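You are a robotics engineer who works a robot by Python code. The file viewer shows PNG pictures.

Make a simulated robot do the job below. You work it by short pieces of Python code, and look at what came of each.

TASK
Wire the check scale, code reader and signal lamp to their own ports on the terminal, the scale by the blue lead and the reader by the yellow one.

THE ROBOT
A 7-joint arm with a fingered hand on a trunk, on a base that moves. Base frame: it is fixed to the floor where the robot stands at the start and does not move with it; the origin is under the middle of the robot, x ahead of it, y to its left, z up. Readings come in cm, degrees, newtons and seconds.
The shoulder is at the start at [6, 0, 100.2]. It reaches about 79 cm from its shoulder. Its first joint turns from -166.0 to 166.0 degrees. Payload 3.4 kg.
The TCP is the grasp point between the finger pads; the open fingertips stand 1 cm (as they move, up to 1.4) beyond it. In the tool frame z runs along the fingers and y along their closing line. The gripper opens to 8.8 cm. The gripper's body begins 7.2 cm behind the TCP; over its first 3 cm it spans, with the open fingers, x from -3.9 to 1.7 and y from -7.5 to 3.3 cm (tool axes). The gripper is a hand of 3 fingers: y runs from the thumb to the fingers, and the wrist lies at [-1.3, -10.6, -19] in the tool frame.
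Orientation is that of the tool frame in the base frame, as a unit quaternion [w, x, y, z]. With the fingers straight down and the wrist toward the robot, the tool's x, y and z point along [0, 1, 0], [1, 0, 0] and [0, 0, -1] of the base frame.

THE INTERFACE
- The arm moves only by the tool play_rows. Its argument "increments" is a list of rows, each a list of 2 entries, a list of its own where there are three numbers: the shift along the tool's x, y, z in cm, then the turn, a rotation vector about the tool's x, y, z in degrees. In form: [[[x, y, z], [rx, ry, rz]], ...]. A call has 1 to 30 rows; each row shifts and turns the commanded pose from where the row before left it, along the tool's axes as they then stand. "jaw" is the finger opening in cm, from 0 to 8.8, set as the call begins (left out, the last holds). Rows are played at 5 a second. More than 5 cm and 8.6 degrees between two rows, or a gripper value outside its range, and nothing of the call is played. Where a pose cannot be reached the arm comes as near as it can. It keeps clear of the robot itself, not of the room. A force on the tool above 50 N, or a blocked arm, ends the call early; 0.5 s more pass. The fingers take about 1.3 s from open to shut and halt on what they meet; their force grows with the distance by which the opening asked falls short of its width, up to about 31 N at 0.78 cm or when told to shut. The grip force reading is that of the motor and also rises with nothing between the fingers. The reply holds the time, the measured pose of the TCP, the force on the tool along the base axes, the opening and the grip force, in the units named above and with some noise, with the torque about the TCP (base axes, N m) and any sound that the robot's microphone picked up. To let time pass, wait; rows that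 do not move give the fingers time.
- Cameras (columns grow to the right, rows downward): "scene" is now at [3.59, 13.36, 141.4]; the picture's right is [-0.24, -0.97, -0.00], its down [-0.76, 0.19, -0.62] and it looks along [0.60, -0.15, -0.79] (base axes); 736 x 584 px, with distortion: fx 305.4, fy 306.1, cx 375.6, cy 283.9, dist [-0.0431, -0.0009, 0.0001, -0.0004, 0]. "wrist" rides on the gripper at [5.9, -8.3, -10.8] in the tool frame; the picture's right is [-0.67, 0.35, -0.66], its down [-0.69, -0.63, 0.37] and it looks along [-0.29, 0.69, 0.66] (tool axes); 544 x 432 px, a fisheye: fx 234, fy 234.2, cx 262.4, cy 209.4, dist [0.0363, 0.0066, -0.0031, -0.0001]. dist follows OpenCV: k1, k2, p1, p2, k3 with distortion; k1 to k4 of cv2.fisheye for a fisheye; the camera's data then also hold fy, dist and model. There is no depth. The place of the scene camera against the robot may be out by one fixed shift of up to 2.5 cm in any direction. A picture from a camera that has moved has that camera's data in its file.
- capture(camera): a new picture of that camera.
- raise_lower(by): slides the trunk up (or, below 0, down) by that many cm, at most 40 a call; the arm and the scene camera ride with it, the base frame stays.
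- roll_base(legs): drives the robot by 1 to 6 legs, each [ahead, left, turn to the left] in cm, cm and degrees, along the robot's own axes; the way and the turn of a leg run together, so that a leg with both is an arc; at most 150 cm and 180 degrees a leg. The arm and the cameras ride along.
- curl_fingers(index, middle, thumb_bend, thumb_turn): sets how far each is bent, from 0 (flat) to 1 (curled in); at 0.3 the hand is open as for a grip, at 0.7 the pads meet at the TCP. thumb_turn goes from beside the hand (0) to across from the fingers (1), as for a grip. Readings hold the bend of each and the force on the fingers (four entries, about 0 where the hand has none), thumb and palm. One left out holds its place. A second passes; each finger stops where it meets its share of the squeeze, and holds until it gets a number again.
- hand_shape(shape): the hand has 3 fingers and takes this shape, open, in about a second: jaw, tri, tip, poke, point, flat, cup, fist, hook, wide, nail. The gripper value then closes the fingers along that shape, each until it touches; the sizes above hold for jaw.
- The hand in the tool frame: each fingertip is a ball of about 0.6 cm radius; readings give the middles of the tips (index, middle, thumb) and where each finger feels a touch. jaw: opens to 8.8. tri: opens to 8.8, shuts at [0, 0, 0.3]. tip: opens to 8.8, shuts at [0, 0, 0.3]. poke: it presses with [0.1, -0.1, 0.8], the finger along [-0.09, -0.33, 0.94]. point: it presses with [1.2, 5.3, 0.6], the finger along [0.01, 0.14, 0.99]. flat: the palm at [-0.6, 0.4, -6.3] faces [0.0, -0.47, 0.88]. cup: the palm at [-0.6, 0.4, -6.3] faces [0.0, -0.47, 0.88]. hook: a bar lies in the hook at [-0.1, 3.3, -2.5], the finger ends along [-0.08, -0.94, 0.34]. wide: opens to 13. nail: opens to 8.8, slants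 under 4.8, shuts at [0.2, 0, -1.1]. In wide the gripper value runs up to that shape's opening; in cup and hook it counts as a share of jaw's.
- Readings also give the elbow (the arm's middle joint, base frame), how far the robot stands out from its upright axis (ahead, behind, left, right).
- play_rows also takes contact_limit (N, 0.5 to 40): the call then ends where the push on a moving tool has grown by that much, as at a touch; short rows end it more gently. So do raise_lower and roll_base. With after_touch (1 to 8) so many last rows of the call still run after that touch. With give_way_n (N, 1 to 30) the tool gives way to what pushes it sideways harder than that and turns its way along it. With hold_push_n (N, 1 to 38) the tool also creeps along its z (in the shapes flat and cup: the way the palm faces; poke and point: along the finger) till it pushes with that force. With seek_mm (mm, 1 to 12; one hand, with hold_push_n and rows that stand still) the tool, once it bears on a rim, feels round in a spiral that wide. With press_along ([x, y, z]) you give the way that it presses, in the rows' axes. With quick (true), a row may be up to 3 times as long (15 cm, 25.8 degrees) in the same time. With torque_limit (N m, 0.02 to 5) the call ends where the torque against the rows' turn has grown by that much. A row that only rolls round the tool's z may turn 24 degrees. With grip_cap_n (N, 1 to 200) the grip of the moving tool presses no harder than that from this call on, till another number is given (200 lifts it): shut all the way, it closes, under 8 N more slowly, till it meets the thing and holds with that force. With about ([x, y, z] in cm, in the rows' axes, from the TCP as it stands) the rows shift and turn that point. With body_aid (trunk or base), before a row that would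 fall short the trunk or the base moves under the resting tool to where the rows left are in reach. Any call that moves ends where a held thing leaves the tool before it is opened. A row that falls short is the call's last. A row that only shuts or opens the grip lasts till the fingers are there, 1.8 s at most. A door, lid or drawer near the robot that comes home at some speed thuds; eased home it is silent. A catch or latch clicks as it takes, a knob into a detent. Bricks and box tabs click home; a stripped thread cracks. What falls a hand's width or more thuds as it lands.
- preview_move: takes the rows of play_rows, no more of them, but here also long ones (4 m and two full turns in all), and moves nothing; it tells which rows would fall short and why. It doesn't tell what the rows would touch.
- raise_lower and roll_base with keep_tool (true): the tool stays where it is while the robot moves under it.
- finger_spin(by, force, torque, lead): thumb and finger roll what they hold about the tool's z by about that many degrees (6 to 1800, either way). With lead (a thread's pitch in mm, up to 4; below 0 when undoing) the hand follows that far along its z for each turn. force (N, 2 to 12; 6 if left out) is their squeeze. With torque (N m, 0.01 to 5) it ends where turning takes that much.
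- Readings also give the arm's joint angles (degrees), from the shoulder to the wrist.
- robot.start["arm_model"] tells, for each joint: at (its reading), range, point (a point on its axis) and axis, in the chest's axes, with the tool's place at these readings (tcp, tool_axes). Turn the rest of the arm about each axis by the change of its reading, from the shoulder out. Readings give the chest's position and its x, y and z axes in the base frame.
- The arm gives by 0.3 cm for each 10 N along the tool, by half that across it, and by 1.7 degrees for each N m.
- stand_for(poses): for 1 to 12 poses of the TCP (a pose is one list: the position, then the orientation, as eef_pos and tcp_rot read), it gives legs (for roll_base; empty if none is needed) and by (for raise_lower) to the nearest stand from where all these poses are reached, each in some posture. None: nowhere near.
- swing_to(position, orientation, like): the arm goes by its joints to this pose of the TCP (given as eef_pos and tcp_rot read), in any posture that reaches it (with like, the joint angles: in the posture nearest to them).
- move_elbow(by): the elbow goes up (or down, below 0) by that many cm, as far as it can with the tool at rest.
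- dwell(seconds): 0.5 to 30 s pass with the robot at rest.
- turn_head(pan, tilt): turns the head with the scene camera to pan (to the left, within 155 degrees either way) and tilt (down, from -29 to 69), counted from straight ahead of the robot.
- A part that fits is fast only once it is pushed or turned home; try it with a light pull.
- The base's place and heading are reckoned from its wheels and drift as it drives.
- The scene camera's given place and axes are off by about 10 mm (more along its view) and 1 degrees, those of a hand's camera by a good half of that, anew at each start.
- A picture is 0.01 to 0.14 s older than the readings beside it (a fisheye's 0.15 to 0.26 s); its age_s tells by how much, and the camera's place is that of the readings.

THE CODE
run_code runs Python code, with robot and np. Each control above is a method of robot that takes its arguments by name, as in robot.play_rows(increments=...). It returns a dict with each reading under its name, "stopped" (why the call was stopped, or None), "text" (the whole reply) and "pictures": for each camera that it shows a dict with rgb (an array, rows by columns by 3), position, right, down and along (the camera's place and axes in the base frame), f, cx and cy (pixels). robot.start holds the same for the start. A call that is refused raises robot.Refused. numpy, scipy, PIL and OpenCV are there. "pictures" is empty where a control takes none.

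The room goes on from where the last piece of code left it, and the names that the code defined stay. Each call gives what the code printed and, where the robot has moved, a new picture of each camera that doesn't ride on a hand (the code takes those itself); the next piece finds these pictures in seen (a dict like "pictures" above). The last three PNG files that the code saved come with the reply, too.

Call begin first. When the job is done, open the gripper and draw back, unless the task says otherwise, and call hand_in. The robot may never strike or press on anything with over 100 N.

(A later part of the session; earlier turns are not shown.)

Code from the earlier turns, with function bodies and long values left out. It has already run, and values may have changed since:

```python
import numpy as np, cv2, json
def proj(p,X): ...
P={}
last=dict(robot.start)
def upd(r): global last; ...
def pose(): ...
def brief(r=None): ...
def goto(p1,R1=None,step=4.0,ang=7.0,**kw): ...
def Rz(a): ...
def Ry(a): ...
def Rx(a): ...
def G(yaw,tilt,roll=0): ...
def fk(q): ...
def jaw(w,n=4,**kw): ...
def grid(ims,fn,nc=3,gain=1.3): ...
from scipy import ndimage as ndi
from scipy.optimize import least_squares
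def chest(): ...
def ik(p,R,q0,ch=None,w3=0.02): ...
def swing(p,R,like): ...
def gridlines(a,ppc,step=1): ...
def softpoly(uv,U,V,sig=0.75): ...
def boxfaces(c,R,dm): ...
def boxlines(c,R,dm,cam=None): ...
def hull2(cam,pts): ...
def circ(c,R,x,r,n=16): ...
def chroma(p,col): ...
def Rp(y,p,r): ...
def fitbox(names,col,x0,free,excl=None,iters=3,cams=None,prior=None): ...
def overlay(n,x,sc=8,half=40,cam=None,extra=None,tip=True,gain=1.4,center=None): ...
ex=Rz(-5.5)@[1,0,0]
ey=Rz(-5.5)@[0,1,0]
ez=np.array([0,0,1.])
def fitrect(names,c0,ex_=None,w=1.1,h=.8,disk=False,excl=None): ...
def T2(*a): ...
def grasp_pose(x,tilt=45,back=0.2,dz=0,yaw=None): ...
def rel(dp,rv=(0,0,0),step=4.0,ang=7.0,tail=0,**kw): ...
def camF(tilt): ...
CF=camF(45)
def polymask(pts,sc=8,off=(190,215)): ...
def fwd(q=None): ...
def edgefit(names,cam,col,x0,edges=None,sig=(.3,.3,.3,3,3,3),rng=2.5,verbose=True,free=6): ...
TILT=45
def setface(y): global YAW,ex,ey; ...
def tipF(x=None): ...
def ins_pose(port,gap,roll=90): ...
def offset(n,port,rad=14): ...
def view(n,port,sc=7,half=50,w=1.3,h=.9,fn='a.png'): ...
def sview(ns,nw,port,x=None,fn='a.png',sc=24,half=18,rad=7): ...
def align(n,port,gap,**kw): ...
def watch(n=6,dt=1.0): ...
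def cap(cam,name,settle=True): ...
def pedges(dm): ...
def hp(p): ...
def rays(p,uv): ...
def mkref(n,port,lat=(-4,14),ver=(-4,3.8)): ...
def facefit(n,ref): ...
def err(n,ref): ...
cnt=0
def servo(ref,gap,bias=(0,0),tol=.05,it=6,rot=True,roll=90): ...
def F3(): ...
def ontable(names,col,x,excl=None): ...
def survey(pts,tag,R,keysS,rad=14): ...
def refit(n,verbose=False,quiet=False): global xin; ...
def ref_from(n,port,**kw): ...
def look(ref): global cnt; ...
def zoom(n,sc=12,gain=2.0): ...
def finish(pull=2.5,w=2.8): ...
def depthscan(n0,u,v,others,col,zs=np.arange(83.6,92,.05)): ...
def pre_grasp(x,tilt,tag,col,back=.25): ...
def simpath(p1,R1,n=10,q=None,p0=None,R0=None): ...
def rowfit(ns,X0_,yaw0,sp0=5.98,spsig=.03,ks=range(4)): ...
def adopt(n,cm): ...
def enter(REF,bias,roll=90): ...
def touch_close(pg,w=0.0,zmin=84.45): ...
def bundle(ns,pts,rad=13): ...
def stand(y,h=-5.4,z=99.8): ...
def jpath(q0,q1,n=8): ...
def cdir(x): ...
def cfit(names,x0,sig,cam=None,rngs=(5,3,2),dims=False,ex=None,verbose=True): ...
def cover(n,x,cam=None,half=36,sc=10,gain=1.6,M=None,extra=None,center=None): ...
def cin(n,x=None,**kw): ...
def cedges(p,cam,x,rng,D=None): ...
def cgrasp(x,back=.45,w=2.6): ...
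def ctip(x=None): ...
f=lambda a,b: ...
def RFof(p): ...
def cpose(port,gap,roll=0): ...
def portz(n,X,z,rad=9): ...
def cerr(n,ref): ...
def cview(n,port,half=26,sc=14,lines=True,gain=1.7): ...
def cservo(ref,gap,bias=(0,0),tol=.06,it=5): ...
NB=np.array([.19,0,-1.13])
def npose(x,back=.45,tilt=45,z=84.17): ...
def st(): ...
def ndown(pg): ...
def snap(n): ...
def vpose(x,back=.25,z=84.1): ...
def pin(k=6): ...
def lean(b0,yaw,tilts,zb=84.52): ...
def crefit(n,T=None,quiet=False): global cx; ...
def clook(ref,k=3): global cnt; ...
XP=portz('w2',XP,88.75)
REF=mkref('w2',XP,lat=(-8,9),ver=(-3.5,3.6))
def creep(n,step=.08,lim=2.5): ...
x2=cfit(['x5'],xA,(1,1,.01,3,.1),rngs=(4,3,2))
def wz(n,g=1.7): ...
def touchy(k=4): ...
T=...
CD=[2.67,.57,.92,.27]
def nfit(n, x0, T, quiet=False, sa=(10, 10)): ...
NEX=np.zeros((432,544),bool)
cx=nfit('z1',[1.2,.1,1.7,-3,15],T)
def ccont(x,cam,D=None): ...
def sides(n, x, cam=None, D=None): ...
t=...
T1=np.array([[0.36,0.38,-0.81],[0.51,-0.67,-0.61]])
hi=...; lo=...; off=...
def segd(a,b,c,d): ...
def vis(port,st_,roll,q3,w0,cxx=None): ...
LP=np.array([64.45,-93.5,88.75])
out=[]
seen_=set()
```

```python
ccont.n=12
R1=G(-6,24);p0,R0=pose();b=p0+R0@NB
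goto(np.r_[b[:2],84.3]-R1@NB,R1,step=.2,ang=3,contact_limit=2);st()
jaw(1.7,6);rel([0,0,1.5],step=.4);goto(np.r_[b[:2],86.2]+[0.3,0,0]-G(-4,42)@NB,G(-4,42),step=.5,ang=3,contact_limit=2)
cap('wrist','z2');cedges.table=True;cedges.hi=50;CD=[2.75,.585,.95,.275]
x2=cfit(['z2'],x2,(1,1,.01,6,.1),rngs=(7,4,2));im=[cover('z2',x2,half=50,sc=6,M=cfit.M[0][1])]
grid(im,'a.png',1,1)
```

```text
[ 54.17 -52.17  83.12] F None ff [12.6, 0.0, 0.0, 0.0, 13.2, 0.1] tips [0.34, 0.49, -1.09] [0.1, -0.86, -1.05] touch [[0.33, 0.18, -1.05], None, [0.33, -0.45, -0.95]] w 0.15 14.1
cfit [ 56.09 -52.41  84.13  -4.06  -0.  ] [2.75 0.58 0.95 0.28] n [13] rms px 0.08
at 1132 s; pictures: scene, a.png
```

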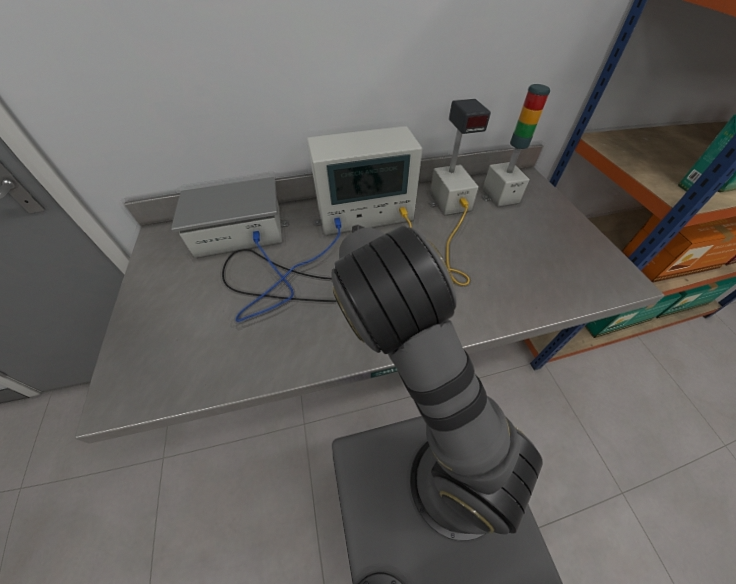

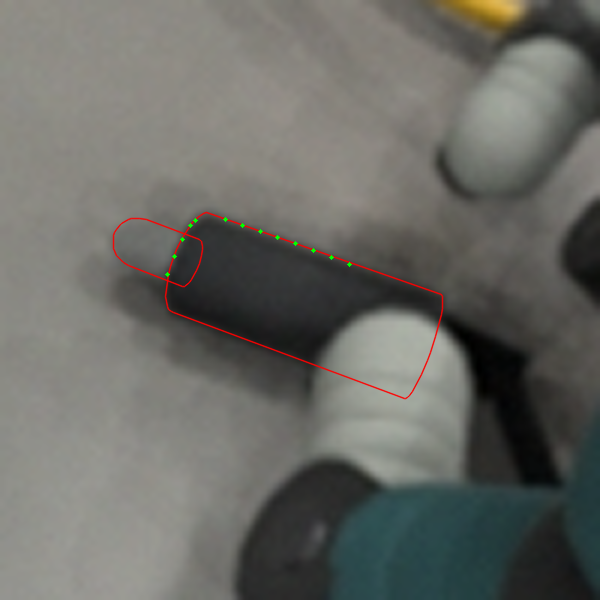

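```python
def wz(n,g=1.7): return cv2.resize(np.clip(P[n]['rgb'][195:295,195:305]*g,0,255).astype(np.uint8),None,fx=5,fy=5,interpolation=cv2.INTER_CUBIC)
jaw(1.9,4)
pg,Rg=npose(x2,back=1.42,tilt=42);print(pg)
goto(pg+[0,0,1.4],Rg,step=.5,ang=3,contact_limit=2);ndown(pg);cap('wrist','a0');im=[wz('a0')]
print('ball behind centre',((x2[:3]-(pose()[0]+pose()[1]@NB))@cdir(x2)).round(2))
jaw(0,10,grip_cap_n=6);st();cap('wrist','a1');im.append(wz('a1'))
rel([0,0,.7],step=.25);pin(3);cap('wrist','a2');im.append(wz('a2'))
for c in(12,20,31):
    if not last.get('touch'): break
    jaw(0,6,grip_cap_n=c);upd(robot.dwell(seconds=2));T=pin(3);cap('wrist','a%d'%c);im.append(wz('a%d'%c))
st();grid(im,'a.png',3,1)
```

```text
[ 55.28709504 -52.35178629  83.20311153]
[ 55.57 -52.55  83.69] F None ff [0.0, 0.0, 0.1, 0.0, 0.0, 0.0] tips [0.2, 1.49, -1.19] [0.22, -1.57, -1.28] touch None w 1.95 0.0
[ 55.44 -52.5   83.22] F [0.51, 0.38, 2.87] ff [2.7, 0.0, 0.0, 0.0, 0.9, 0.0] tips [0.2, 1.49, -1.19] [0.13, -1.66, -1.27] touch [[-0.18, 1.88, -0.61], None, [-0.19, -1.93, -0.51]] w 1.92 0.1
ball behind centre 1.26
[ 55.34 -52.56  83.19] F [-0.05, -0.02, 2.66] ff [5.5, 0.1, 0.0, 0.0, 4.5, 0.0] tips [0.31, 0.82, -1.09] [0.32, -1.25, -1.18] touch [[0.21, 0.62, -0.98], None, [0.21, -0.64, -1.06]] w 0.83 6.1
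t 1145.3 touch [[0.2, 0.51, -1.0], [0.21, -0.72, -1.09]] balls [ 0.38  0.97 -1.05] [ 0.32 -1.25 -1.18] sep 2.22 ff 2.8
t 1150.0 touch [[0.27, 0.47, -0.99], [0.29, -0.71, -1.07]] balls [ 0.38  0.97 -1.05] [ 0.3  -1.19 -1.1 ] sep 2.16 ff 4.0
t 1154.7 touch [[0.29, 0.48, -1.01], [0.16, -0.72, -1.09]] balls [ 0.29  0.76 -1.01] [ 0.2  -1.28 -1.15] sep 2.04 ff 7.8
t 1159.4 touch [[0.32, 0.53, -0.88], [0.31, -0.71, -1.0]] balls [ 0.29  0.76 -1.01] [ 0.28 -1.09 -1.08] sep 1.85 ff 11.9
[ 55.6  -52.44  83.9 ] F [-0.13, 0.04, 0.3] ff [11.8, 0.0, 0.1, 0.0, 11.9, 0.0] tips [0.29, 0.76, -1.01] [0.28, -1.09, -1.08] touch [[0.32, 0.47, -0.86], None, [0.27, -0.72, -1.06]] w 0.61 13.7
at 1160 s; pictures: scene, a.png
```

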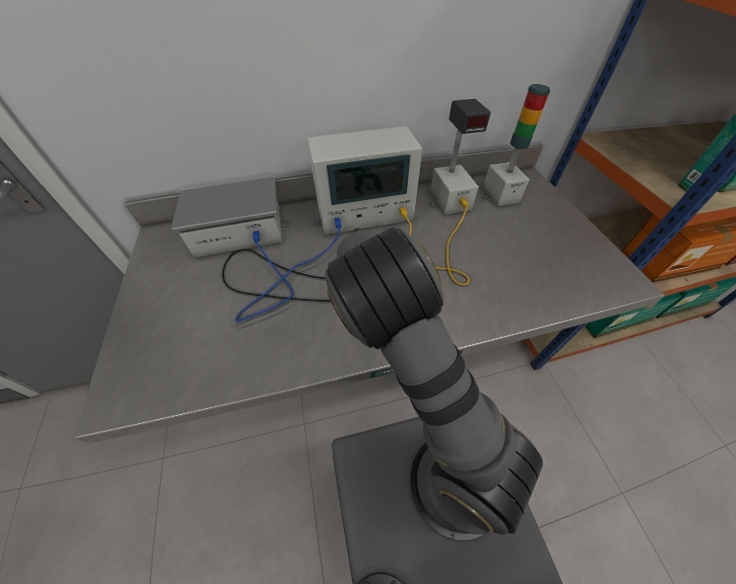

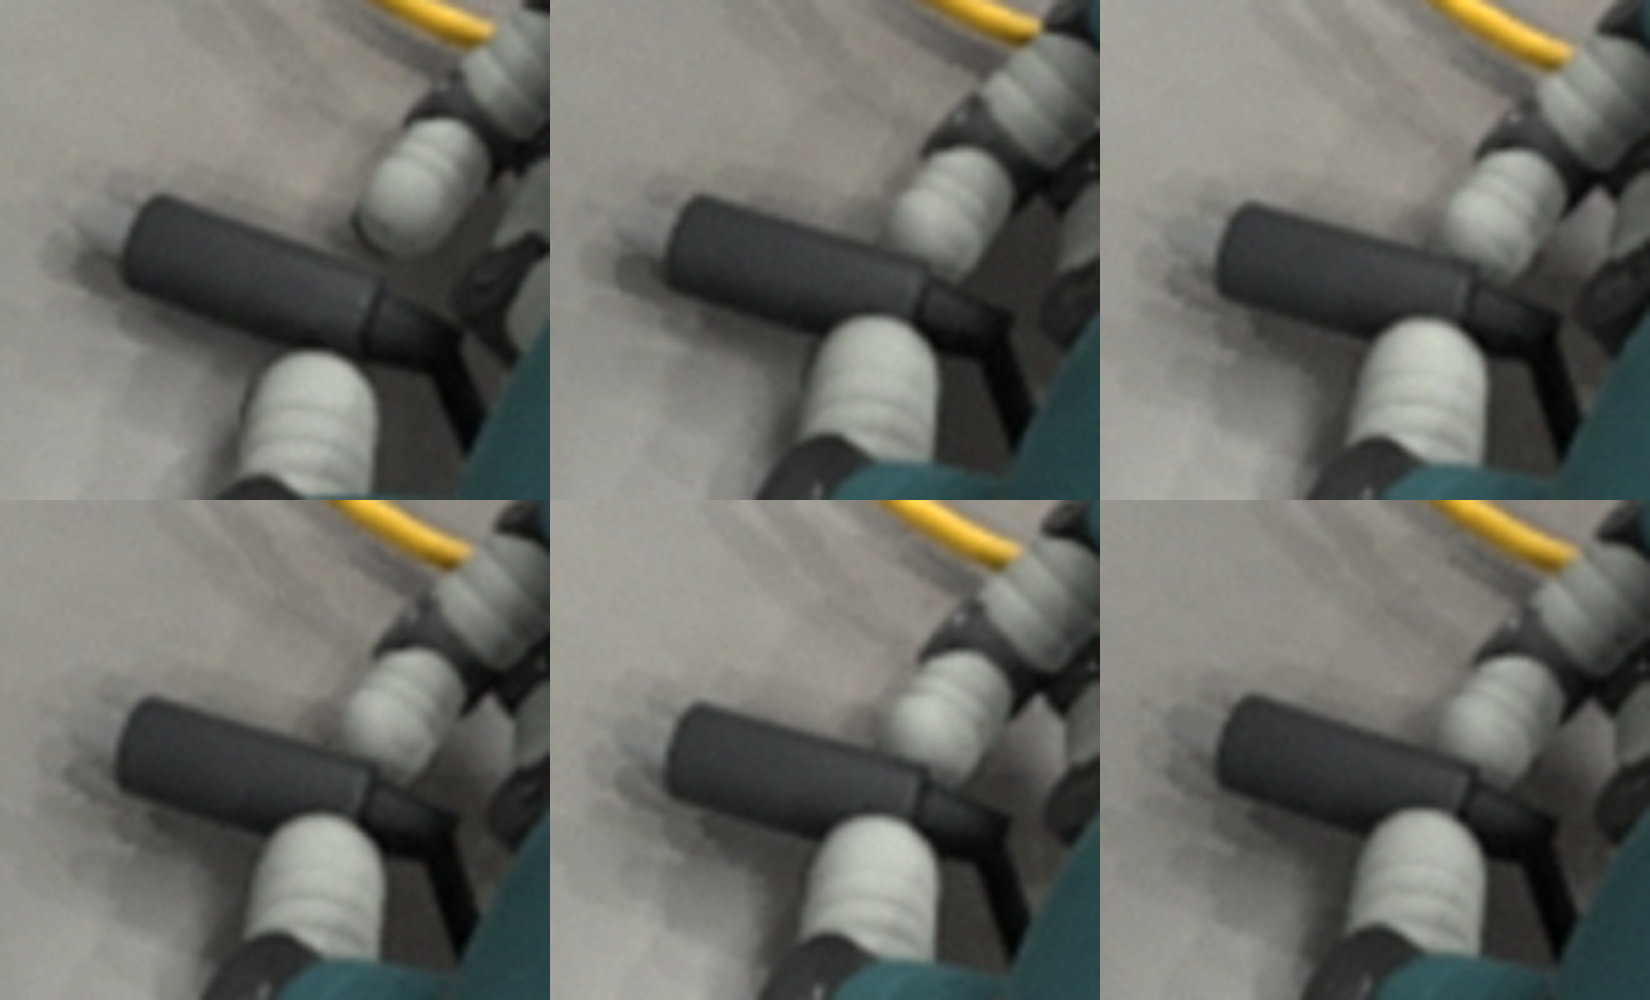

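```python
CD=[2.67,.57,.92,.27];cedges.hi=45
NEX=np.zeros((432,544),bool);NEX[:,262:]=True;NEX[255:,240:]=True;NEX[:252,256:]=True
def nfit(n,x0,T,sa=(1,5),quiet=False,table=False):
    m=G(0,TILT)@T.mean(0)+np.array([-.11,.22,.37]);x=np.array(x0,float);p=P[n];cedges.table=table
    for rng in(5,3,2):
        M=[k for k in cedges(p,CF,x,rng) if not NEX[int(round(k[1][1])),int(round(k[1][0]))]]
        def f(z):
            uv=proj(CF,ccont(z,CF)[0]);a=cdir(z);q=z[:3]+a*((m-z[:3])@a)
            return np.r_[[(uv[i]-e)@nn/(.3 if k<2 else .5) for i,e,nn,k in M],(q[1]-m[1])/.02,(z[3:]-np.array(x0)[3:])/np.array(sa)]
        s=least_squares(f,x,loss='soft_l1');x=s.x
    cfit.M=[(CF,M)];a=cdir(x);q=x[:3]+a*((m-x[:3])@a);nfit.dz=(q-m)[2]
    if not quiet: print(n,'nfit',x.round(2),'tip',ctip(x).round(2),'axis-touch z',round(nfit.dz,2),'behind',round((x[:3]-m)@a,2),'n',len(M),'rms',np.std(s.fun[:len(M)]).round(2))
    return x
def TT(n): t=P[n]['r']['touch'];return np.array([t[0],t[2]])
ccont.n=20
for n in['a0','a1']:
    RF=RFof(P[n]);pit=np.degrees(np.arcsin(-RF[2,0]));print('level pitch in F',round(pit,1),'roll',round(np.degrees(RF[2,1]),1))
    x=nfit(n,[.6,.3,1.3,2,pit],TT('a1'),sa=(20,.05),table=True)
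yaw0=x[3];ims=[cin('a1',x,half=45,sc=6,M=cfit.M[0][1])]
for n in['a2','a12','a20','a31']: x=nfit(n,np.r_[x[:3],yaw0,2],T,sa=(.5,6))
upd(robot.dwell(seconds=10));T=pin(6);cap('wrist','a4');cx=nfit('a4',np.r_[x[:3],yaw0,2],T,sa=(.5,6))
ims.append(cin('a4',half=45,sc=6,M=cfit.M[0][1]));grid(ims+[cv2.resize(wz('a4'),(540,540))],'a.png',3,1)
```

```text
level pitch in F 3.0 roll 0.1
a0 nfit [ 0.79  0.23  1.12 -1.02  3.04] tip [3.04 0.19 1.24] axis-touch z -0.16 behind 1.5 n 20 rms 0.28
level pitch in F 3.1 roll 0.0
a1 nfit [0.78 0.33 1.3  2.77 3.06] tip [3.03 0.44 1.42] axis-touch z 0.02 behind 1.49 n 19 rms 0.19
a2 nfit [0.75 0.38 1.26 2.85 0.99] tip [3.01 0.49 1.3 ] axis-touch z -0.02 behind 1.31 n 23 rms 0.25
a12 nfit [0.75 0.37 1.32 2.68 2.8 ] tip [3.   0.48 1.43] axis-touch z 0.0 behind 1.3 n 22 rms 0.25
a20 nfit [0.77 0.38 1.25 2.86 1.4 ] tip [3.02 0.5  1.31] axis-touch z -0.04 behind 1.32 n 23 rms 0.26
a31 nfit [0.75 0.37 1.33 2.63 5.09] tip [2.99 0.47 1.53] axis-touch z -0.05 behind 1.3 n 23 rms 0.31
t 1171.7 touch [[0.8, 0.42, -0.61], [0.68, -0.82, -0.81]] balls [ 0.58  0.8  -0.96] [ 0.46 -1.22 -1.05] sep 2.02 ff 14.0
a4 nfit [0.92 0.48 1.52 2.92 3.17] tip [3.17 0.59 1.64] axis-touch z 0.07 behind 1.02 n 23 rms 0.34
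at 1172 s; pictures: scene, a.png
```

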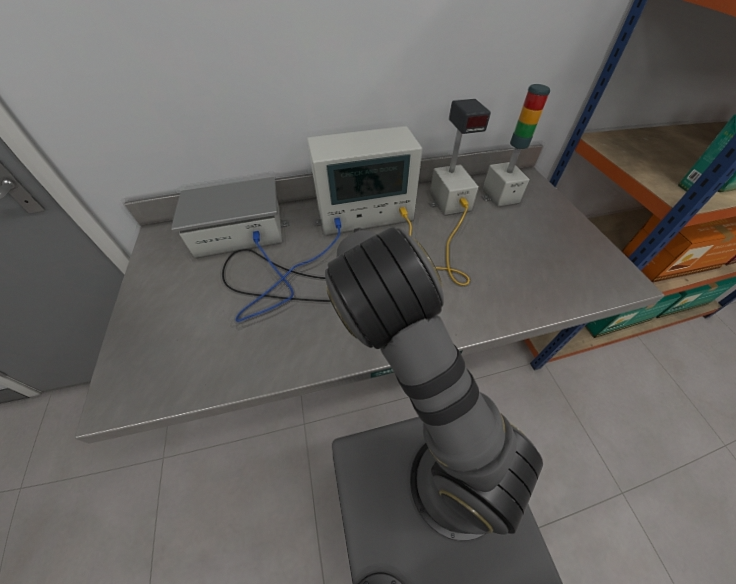

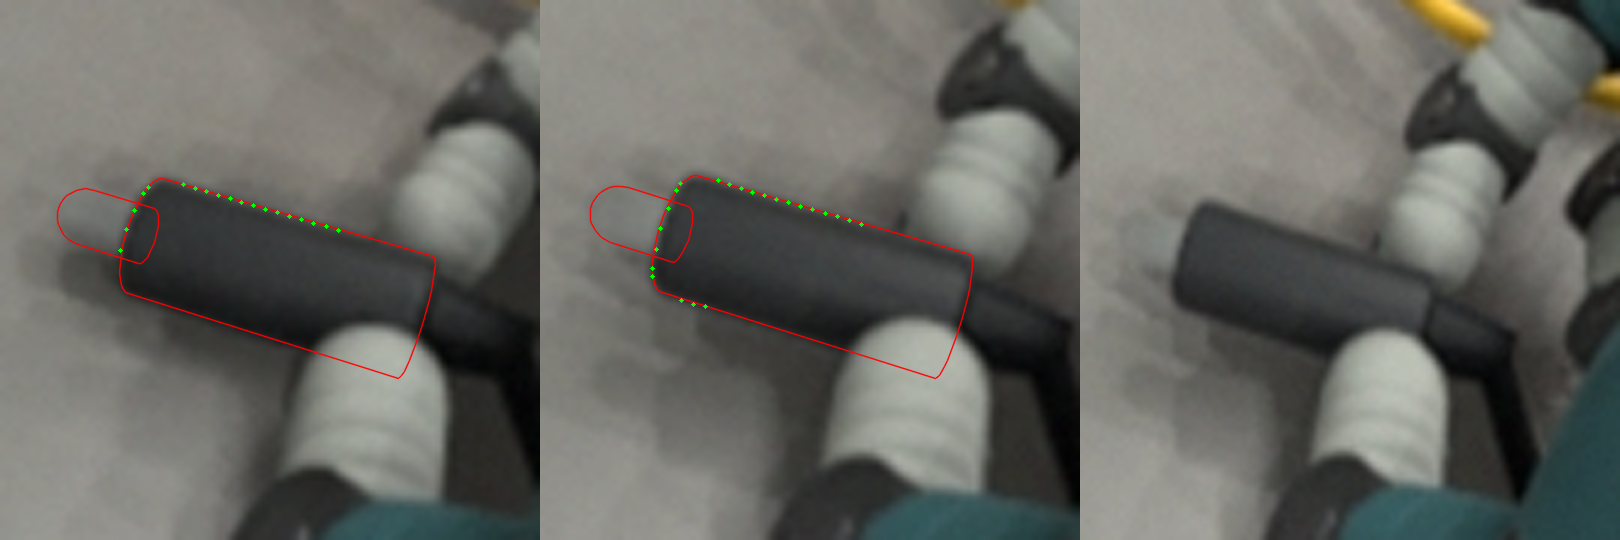

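```python
im=[]
for i in range(3):
    upd(robot.dwell(seconds=6));T=pin(4)
    cap('wrist','a5%d'%i);im.append(wz('a5%d'%i))
    if np.isnan(T).any(): break
    cx=nfit('a5%d'%i,np.r_[cx[:3],yaw0,cx[4]],T,sa=(.5,8))
grid(im,'a.png',3,1)
```

```text
t 1179.4 touch [[0.81, 0.43, -0.6], [0.7, -0.79, -0.8]] balls [ 0.58  0.8  -0.96] [ 0.46 -1.22 -1.05] sep 2.02 ff 14.1
a50 nfit [0.94 0.46 1.49 2.92 3.37] tip [3.18 0.57 1.62] axis-touch z 0.03 behind 1.02 n 22 rms 0.34
t 1187.1 touch [[0.79, 0.38, -0.6], [0.72, -0.77, -0.77]] balls [ 0.58  0.8  -0.96] [ 0.46 -1.22 -1.05] sep 2.02 ff 14.0
a51 nfit [0.92 0.47 1.51 2.92 3.67] tip [3.17 0.59 1.66] axis-touch z 0.06 behind 0.99 n 22 rms 0.4
t 1194.8 touch [[0.82, 0.4, -0.61], [0.68, -0.76, -0.78]] balls [ 0.58  0.8  -0.96] [ 0.46 -1.22 -1.05] sep 2.02 ff 14.0
a52 nfit [0.93 0.46 1.49 2.92 3.54] tip [3.18 0.57 1.63] axis-touch z 0.04 behind 1.02 n 22 rms 0.33
at 1195 s; pictures: scene, a.png
```

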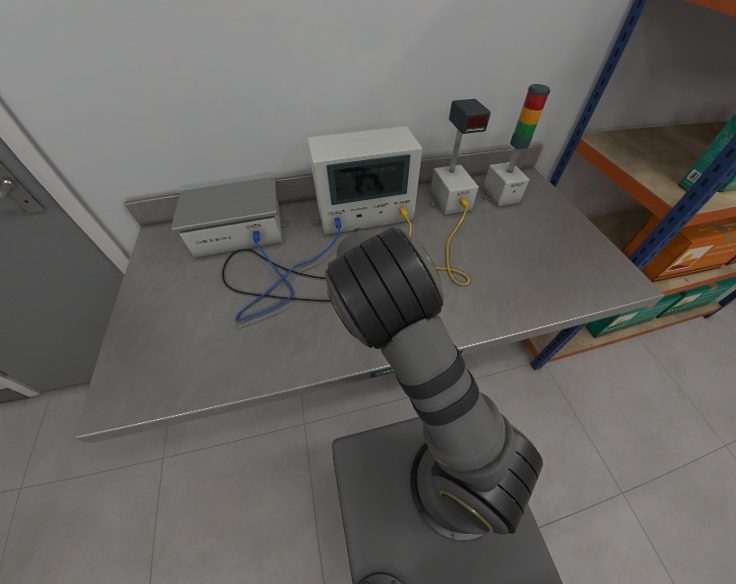

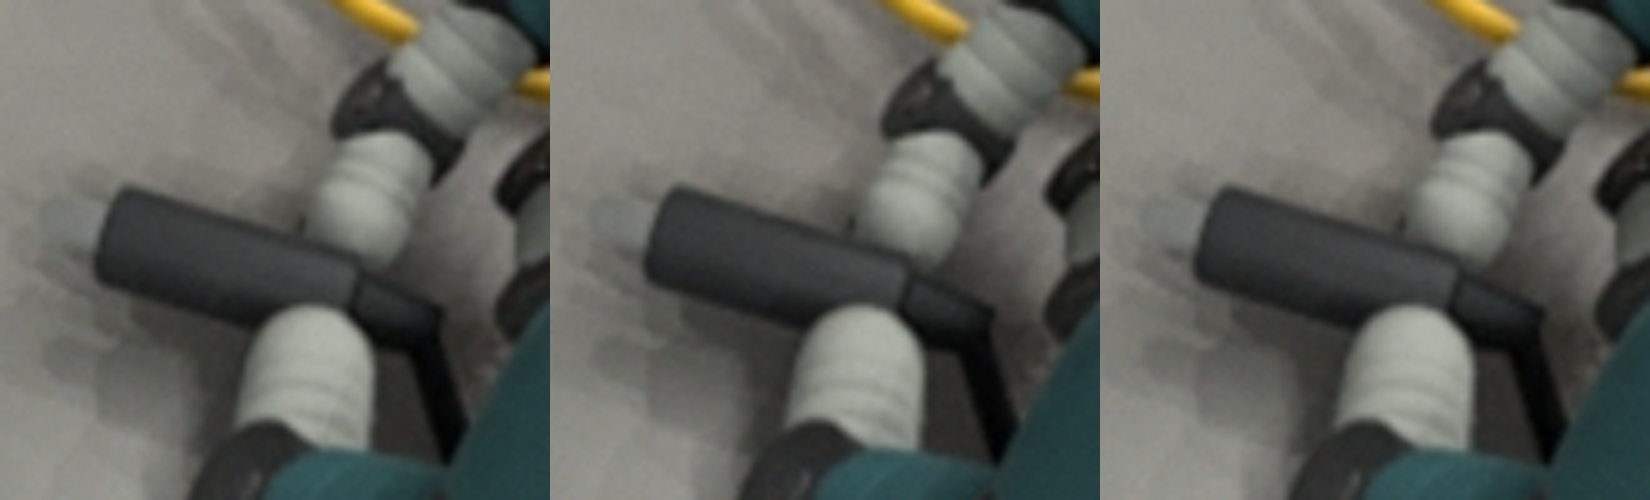

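```python
p0,R0=pose();b=p0+R0@NB;R1=G(-4,39)
goto(np.r_[b[:2],84.6]-R1@NB,R1,step=.2,ang=2,contact_limit=3);im=[];log=[]
for i in range(12):
    rel([0,0,-.1],tail=2);n='b%d'%i;cap('wrist',n);t=last.get('touch')
    if not t: break
    x=nfit(n,np.r_[cx[:3],yaw0,cx[4]],T,sa=(.1,8),quiet=True,table=True);p=P[n];RF=RFof(p);a=RF@cdir(x);fr=p['tcp']+RF@(x[:3]+cdir(x)*CD[0]/2)
    print(round(p['tcp'][2],2),'Fz',last['mean force'][2],'grip',last['finger forces'][0],x.round(2),'world pitch',round(np.degrees(a[2]),1),'front z-.37',round(fr[2]-.37,2),'rear',round(fr[2]-a[2]*CD[0]-.37,2))
    if last['mean force'][2]>2.5: break
im.append(wz(n));upd(robot.dwell(seconds=3));st();cap('wrist','b20');im.append(wz('b20'))
rel([0,0,.9],step=.25);upd(robot.dwell(seconds=2));T2=pin(4);cap('wrist','b21');im.append(wz('b21'));grid(im,'a.png',3,1)
```

```text
83.36 Fz -0.06 grip 13.9 [0.94 0.45 1.49 2.77 4.2 ] world pitch -1.9 front z-.37 84.32 rear 84.41
83.25 Fz -0.32 grip 14.1 [0.94 0.45 1.49 2.77 4.87] world pitch -1.3 front z-.37 84.23 rear 84.29
83.18 Fz -0.24 grip 14.0 [0.94 0.45 1.49 2.77 4.71] world pitch -1.5 front z-.37 84.16 rear 84.22
83.1 Fz 0.85 grip 14.0 [0.94 0.45 1.49 2.77 4.39] world pitch -1.8 front z-.37 84.07 rear 84.15
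83.15 Fz 5.34 grip 31.0 [ 0.68  0.44  1.93  2.76 22.03] world pitch 15.8 front z-.37 84.99 rear 84.26
[ 55.53 -52.32  83.17] F [0.78, 0.1, 5.33] ff [32.4, 0.0, 0.0, 0.0, 29.7, 0.0] tips [0.34, 0.76, -1.01] [0.38, -1.09, -1.11] touch [[0.3, 0.56, -0.72], None, [0.5, -0.71, -0.92]] w 0.47 30.8
t 1210.9 touch [[0.43, 0.39, -0.99], [0.4, -0.78, -1.06]] balls [ 0.43  0.67 -1.15] [ 0.57 -1.14 -1.26] sep 1.81 ff 13.1
at 1211 s; pictures: scene, a.png
```

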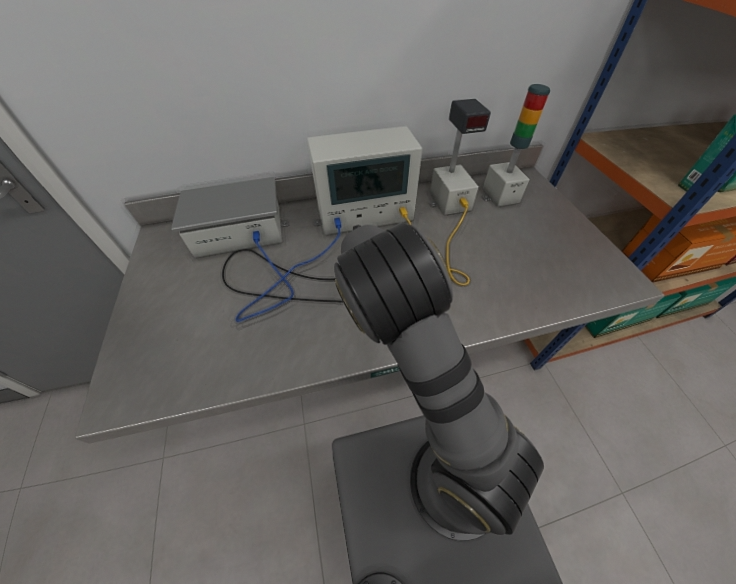

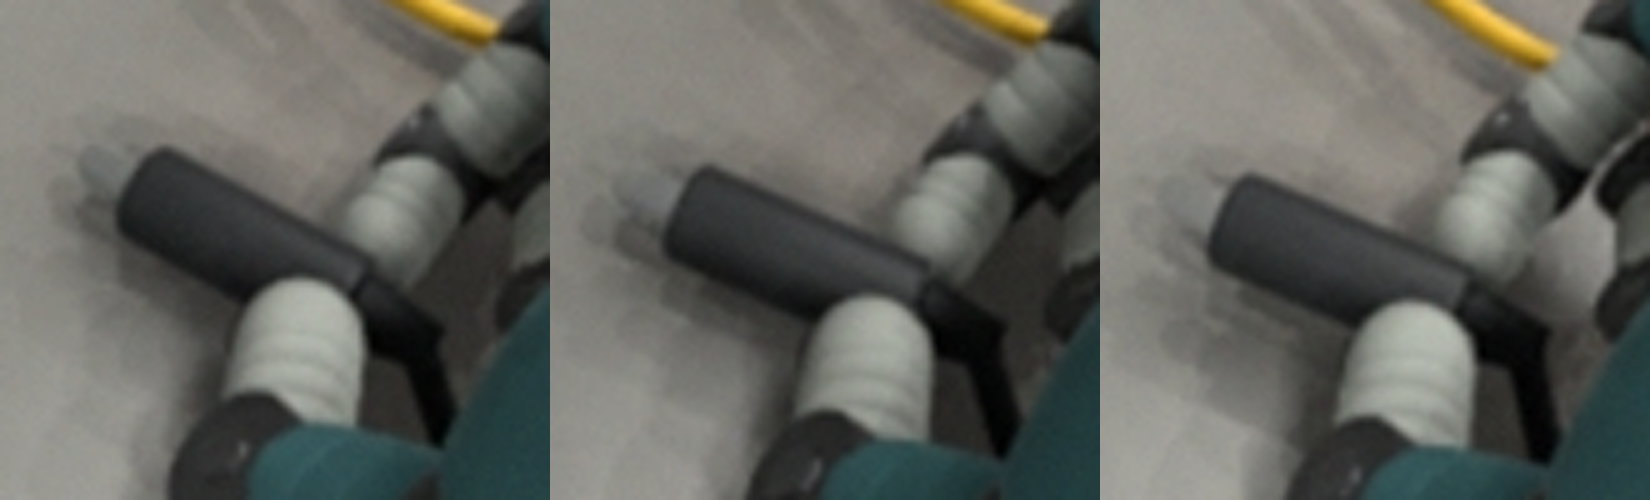

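```python
p0,R0=pose();b=p0+R0@NB;R1=G(-4,38)
goto(np.r_[b[:2],84.3]-R1@NB,R1,step=.2,ang=3,contact_limit=2)
jaw(1.9,6,grip_cap_n=6);rel([0,0,1.6],step=.4);goto(np.r_[b[:2],86.0]-G(-4,43)@NB,G(-4,43),step=.5,ang=3,contact_limit=2)
CDT=[2.75,.585,.95,.275];CDH=[2.67,.57,.92,.27]
def tfit(n,x0,sy=6,rngs=(7,4,2)):
    global CD;CD=CDT;cedges.table=True;cedges.hi=50;x=cfit([n],x0,(1,1,.01,sy,.1),rngs=rngs);im=cover(n,x,half=45,sc=6,M=cfit.M[0][1]);CD=CDH;cedges.hi=45;return x,im
cap('wrist','c0');x2,im0=tfit('c0',x2)
def ngrab(x,tag,tilt=43,back=1.3,capn=14):
    global cx,yaw0,T
    pg,Rg=npose(x,back=back,tilt=tilt)
    goto(pg+[0,0,1.4],Rg,step=.5,ang=3,contact_limit=2);ndown(pg);cap('wrist',tag+'a');im=[wz(tag+'a')]
    print('ball behind centre',((x[:3]-(pose()[0]+pose()[1]@NB))@cdir(x)).round(2))
    jaw(0,10,grip_cap_n=6);jaw(0,5,grip_cap_n=capn);st();cap('wrist',tag+'b');im.append(wz(tag+'b'))
    RF=RFof(P[tag+'b']);pit=np.degrees(np.arcsin(-RF[2,0]));T=np.array([[0.21,0.56,-1.0],[0.21,-0.68,-1.07]])
    x1=nfit(tag+'b',[.75,.33,1.3,2,pit],T,sa=(20,.05),table=True);yaw0=x1[3]
    rel([0,0,.9],step=.25);upd(robot.dwell(seconds=2));T=pin(6);cap('wrist',tag+'c');im.append(wz(tag+'c'))
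    cx=nfit(tag+'c',x1,T,sa=(.7,5));return im
im=ngrab(x2,'c1');grid([cv2.resize(im0,(550,500))]+im,'a.png',2,1)
```

```text
cfit [ 56.43 -52.36  84.13  -4.06  -0.  ] [2.75 0.58 0.95 0.28] n [17] rms px 0.07
[ 55.62 -52.47  83.75] F None ff [0.0, 0.1, 0.0, 0.1, 0.0, 0.1] tips [0.15, 1.57, -1.07] [0.18, -1.69, -1.19] touch None w 2.02 0.0
[ 55.69 -52.38  83.27] F [-0.32, -0.75, 1.7] ff [1.7, 0.1, 0.0, 0.0, 0.4, 0.0] tips [0.15, 1.57, -1.07] [0.18, -1.69, -1.19] touch [[-0.23, 1.81, -0.59], None, [-0.14, -1.75, -0.51]] w 2.02 0.1
ball behind centre 1.37
[ 55.69 -52.37  83.23] F [-0.1, -0.23, 0.89] ff [6.2, 0.0, 0.0, 0.0, 5.2, 0.2] tips [0.31, 0.81, -1.07] [0.32, -1.22, -1.27] touch [[0.22, 0.51, -1.04], None, [0.18, -0.78, -1.13]] w 0.79 6.4
c1b nfit [0.78 0.34 1.22 2.31 2.1 ] tip [3.04 0.43 1.31] axis-touch z -0.08 behind 1.48 n 20 rms 0.5
t 1233.2 touch [[0.31, 0.41, -1.08], [0.22, -0.79, -1.07]] balls [ 0.33  0.83 -1.  ] [ 0.32 -1.22 -1.27] sep 2.05 ff 5.3
c1c nfit [0.69 0.47 1.37 2.34 1.1 ] tip [2.95 0.56 1.41] axis-touch z 0.02 behind 1.38 n 23 rms 0.14
at 1234 s; pictures: scene, a.png
```

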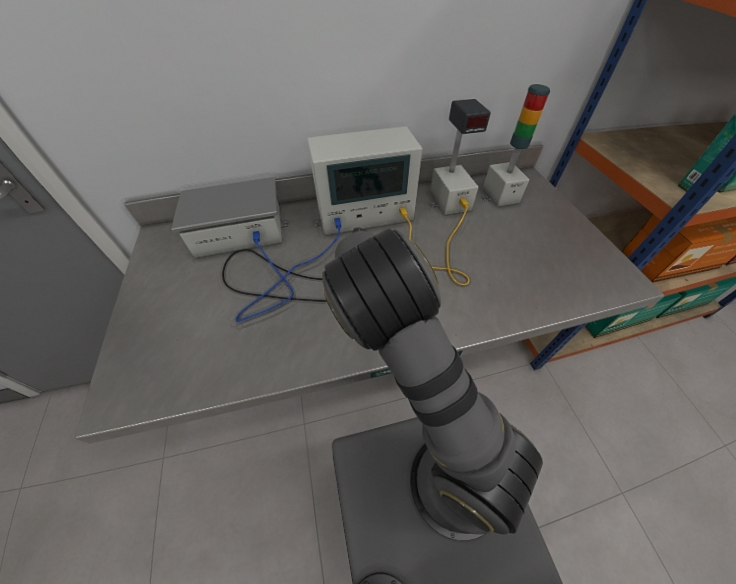

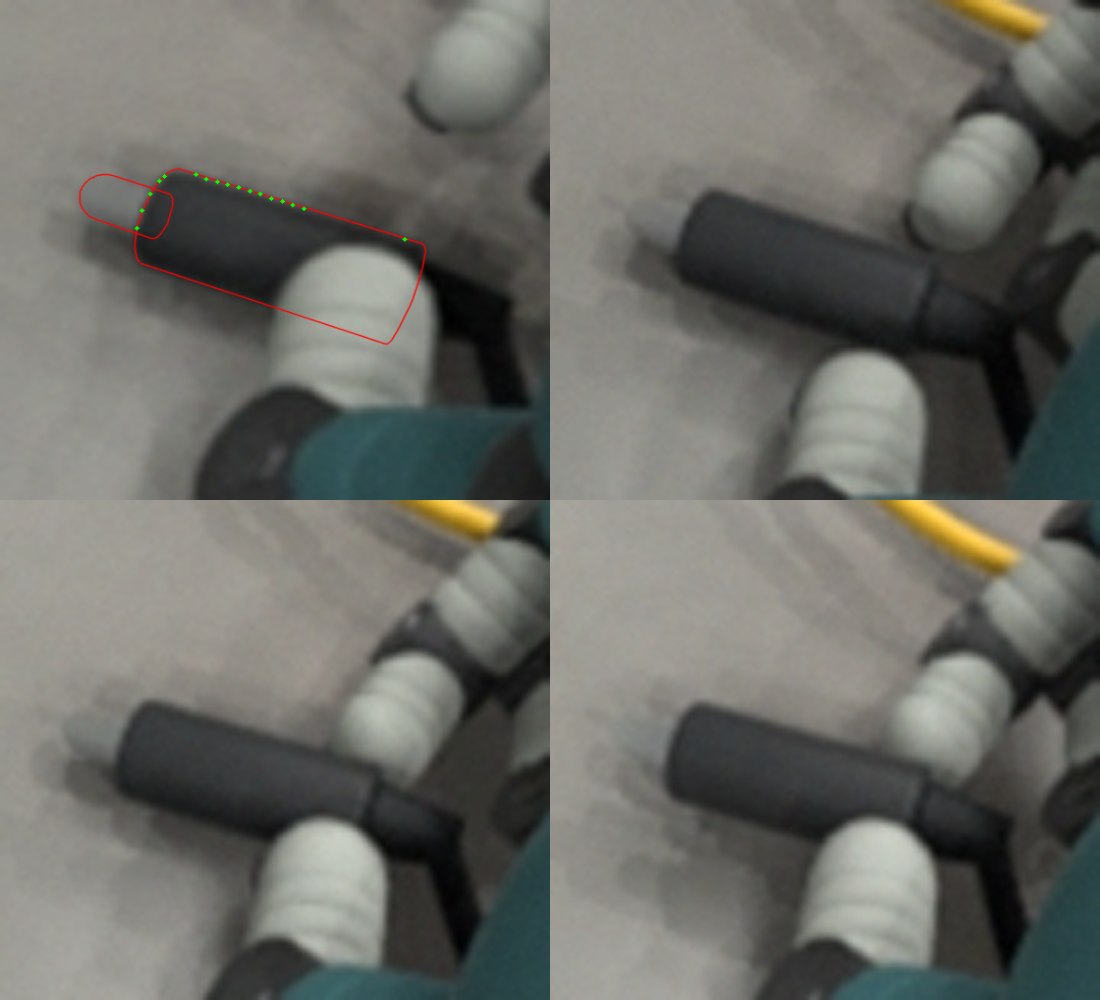

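```python
def clook(ref,k=4):
    global cnt,cx,T;cnt+=1;n='g%d'%cnt;T1=touchy(k)
    if np.isnan(T1).any(): raise RuntimeError('no touch')
    T=.5*T+.5*T1
    cap('wrist',n);cx=nfit(n,np.r_[cx[:3],yaw0,cx[4]],T,sa=(1.0,4),quiet=True);e=cerr(n,ref);F=np.array(last['mean force']);ft=np.array(last['fingertips'])
    print('   plug',cx.round(2),'n',len(cfit.M[0][1]),'dz',round(nfit.dz,2),'T',T1.round(2).tolist(),'sep',round(ft[0,1]-ft[2,1],2),'F',np.round([F@ex,F@ey,F[2]],1),'grip',last['finger forces'][0],last.get('heard') or '');return n,e
def cview(n,port,half=36,sc=10,lines=True,gain=1.7):
    p=P[n];RF=RFof(p);ph=np.linspace(0,6.283,30)[:,None];cir=port+.325*(np.cos(ph)*ey+np.sin(ph)*ez);cir=(cir-p['tcp'])@RF;cen=np.array([2.0,.45,1.35])
    if lines: return cover(n,cx,cam=CF,half=half,sc=sc,gain=gain,extra=[cir],center=cen,M=cfit.M[0][1])
    u,v=proj(CF,cen)[0].astype(int)
    return cv2.resize(np.clip(p['rgb'].astype(float)*gain,0,255).astype(np.uint8)[v-half:v+half,u-half:u+half],None,fx=sc,fy=sc,interpolation=cv2.INTER_CUBIC)
rel([0,0,2.5],step=.8,contact_limit=3)
pi_,Ri=cpose(XP,4);goto(pi_,Ri,step=1.2,ang=4,contact_limit=3)
pi_,Ri=cpose(XP,1.6);goto(pi_,Ri,step=.8,ang=4,contact_limit=3);brief()
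n,e=clook(REF);print('blob',portz(n,XP,88.75).round(2),XP.round(2));a=[cview(n,XP)]
n,ok=cservo(REF,.3,it=6);print(ok);a+=[cview(n,XP),cview(n,XP,lines=False)];grid(a,'a.png',3,1)
```

```text
{'t': 1239.3, 'stopped': None, 'eef_pos': [63.64, -53.18, 87.36], 'tcp_rot': [0.025, 0.925, -0.061, 0.375], 'ft_force': [-0.4, -0.1, 0.1], 'torque': [-0.01, 0.01, -0.01], 'width': 0.75, 'gripper_force': 6.6, 'joint angles': [-26.7, 42.3, -23.4, 90.4, 118.9, -36.2, -12.6], 'elbow': [24.94, -37.94, 116.75]}
g53 cam corr [-0.04 -0.01  0.1   0.12  0.04  0.07] rms 0.025 | port-tip [ 1.59 -0.03  0.01] | plug yaw,pitch [-0.4  3.1]
   plug [0.7  0.47 1.39 1.89 4.5 ] n 30 dz -0.03 T [[0.28, 0.38, -1.02], [0.2, -0.81, -1.12]] sep 2.16 F [-0.1  0.3  0.3] grip 5.1 
blob [ 68.18 -53.11  88.75] [ 68.19 -53.11  88.75]
g54 cam corr [-0.04 -0.01  0.1   0.12  0.04  0.06] rms 0.024 | port-tip [ 1.6  -0.04  0.02] | plug yaw,pitch [-0.4  2.9]
   plug [0.7  0.47 1.39 1.94 4.33] n 30 dz -0.01 T [[0.34, 0.38, -0.99], [0.2, -0.8, -1.1]] sep 2.16 F [ 0.  -0.2 -1.2] grip 5.1 
g55 cam corr [ 0.05 -0.13 -0.04  0.19  0.    0.02] rms 0.023 | port-tip [0.4  0.08 0.03] | plug yaw,pitch [-0.8  1. ]
   plug [0.66 0.45 1.36 1.49 2.36] n 30 dz 0.01 T [[0.3, 0.38, -0.97], [0.2, -0.77, -1.08]] sep 2.1 F [-0.1  0.3 -0.5] grip 5.7 
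g56 cam corr [-0.05 -0.05  0.01  0.08 -0.    0.06] rms 0.022 | port-tip [ 0.29 -0.    0.03] | plug yaw,pitch [-1.1  0.9]
   plug [0.67 0.45 1.35 1.18 2.23] n 30 dz 0.01 T [[0.34, 0.39, -1.01], [0.16, -0.81, -1.1]] sep 2.08 F [-0.1  0.2  0.1] grip 5.8 
True
at 1248 s; pictures: scene
```

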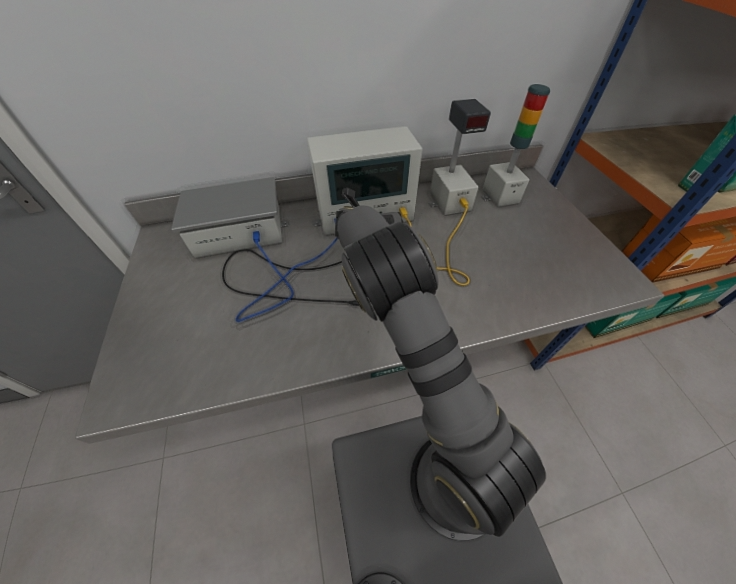

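```python
def clook(ref,k=4):
    global cnt,cx,T;cnt+=1;n='g%d'%cnt;T1=touchy(k)
    if np.isnan(T1).any(): raise RuntimeError('no touch')
    T=.5*T+.5*T1
    cap('wrist',n);cx=nfit(n,np.r_[cx[:3],yaw0,cx[4]],T,sa=(.4,4),quiet=True);e=cerr(n,ref);F=np.array(last['mean force']);ft=np.array(last['fingertips'])
    print('   plug',cx.round(2),'n',len(cfit.M[0][1]),'dz',round(nfit.dz,2),'T',T1.round(2).tolist(),'sep',round(ft[0,1]-ft[2,1],2),'F',np.round([F@ex,F@ey,F[2]],1),'grip',last['finger forces'][0],last.get('heard') or '');return n,e
n,ok=cservo(REF,.25,tol=.05,it=5);print(ok);a=[cview(n,XP),cview(n,XP,lines=False)]
if ok:
    r=rel(ex*.7,step=.06,contact_limit=1.5);n2,e=clook(REF,2);a+=[cview(n2,XP),cview(n2,XP,lines=False)]
grid(a,'b.png',2,1)
```

```text
g57 cam corr [-0.05 -0.05  0.01  0.08 -0.    0.06] rms 0.022 | port-tip [ 0.3  -0.05 -0.02] | plug yaw,pitch [-0.2  1.9]
   plug [0.66 0.45 1.37 2.13 3.27] n 30 dz 0.01 T [[0.25, 0.41, -0.99], [0.21, -0.77, -1.1]] sep 2.08 F [-0.   0.3 -0.2] grip 5.8 
True
STOP stopped in row 6: the force on the tool changed by as much as was asked; the commanded pose now lies on the row's line, as far along as the tool got
g58 cam corr [-0.04  0.03  0.09  0.11  0.02  0.09] rms 0.023 | port-tip [ 0.08 -0.01  0.13] | plug yaw,pitch [ 0.1 -0.5]
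   plug [0.69 0.41 1.34 2.41 0.9 ] n 30 dz 0.02 T [[0.28, 0.55, -1.0], [0.26, -0.68, -1.1]] sep 2.15 F [-0.6  0.1  0.2] grip 5.6
at 1253 s; pictures: scene, b.png
```

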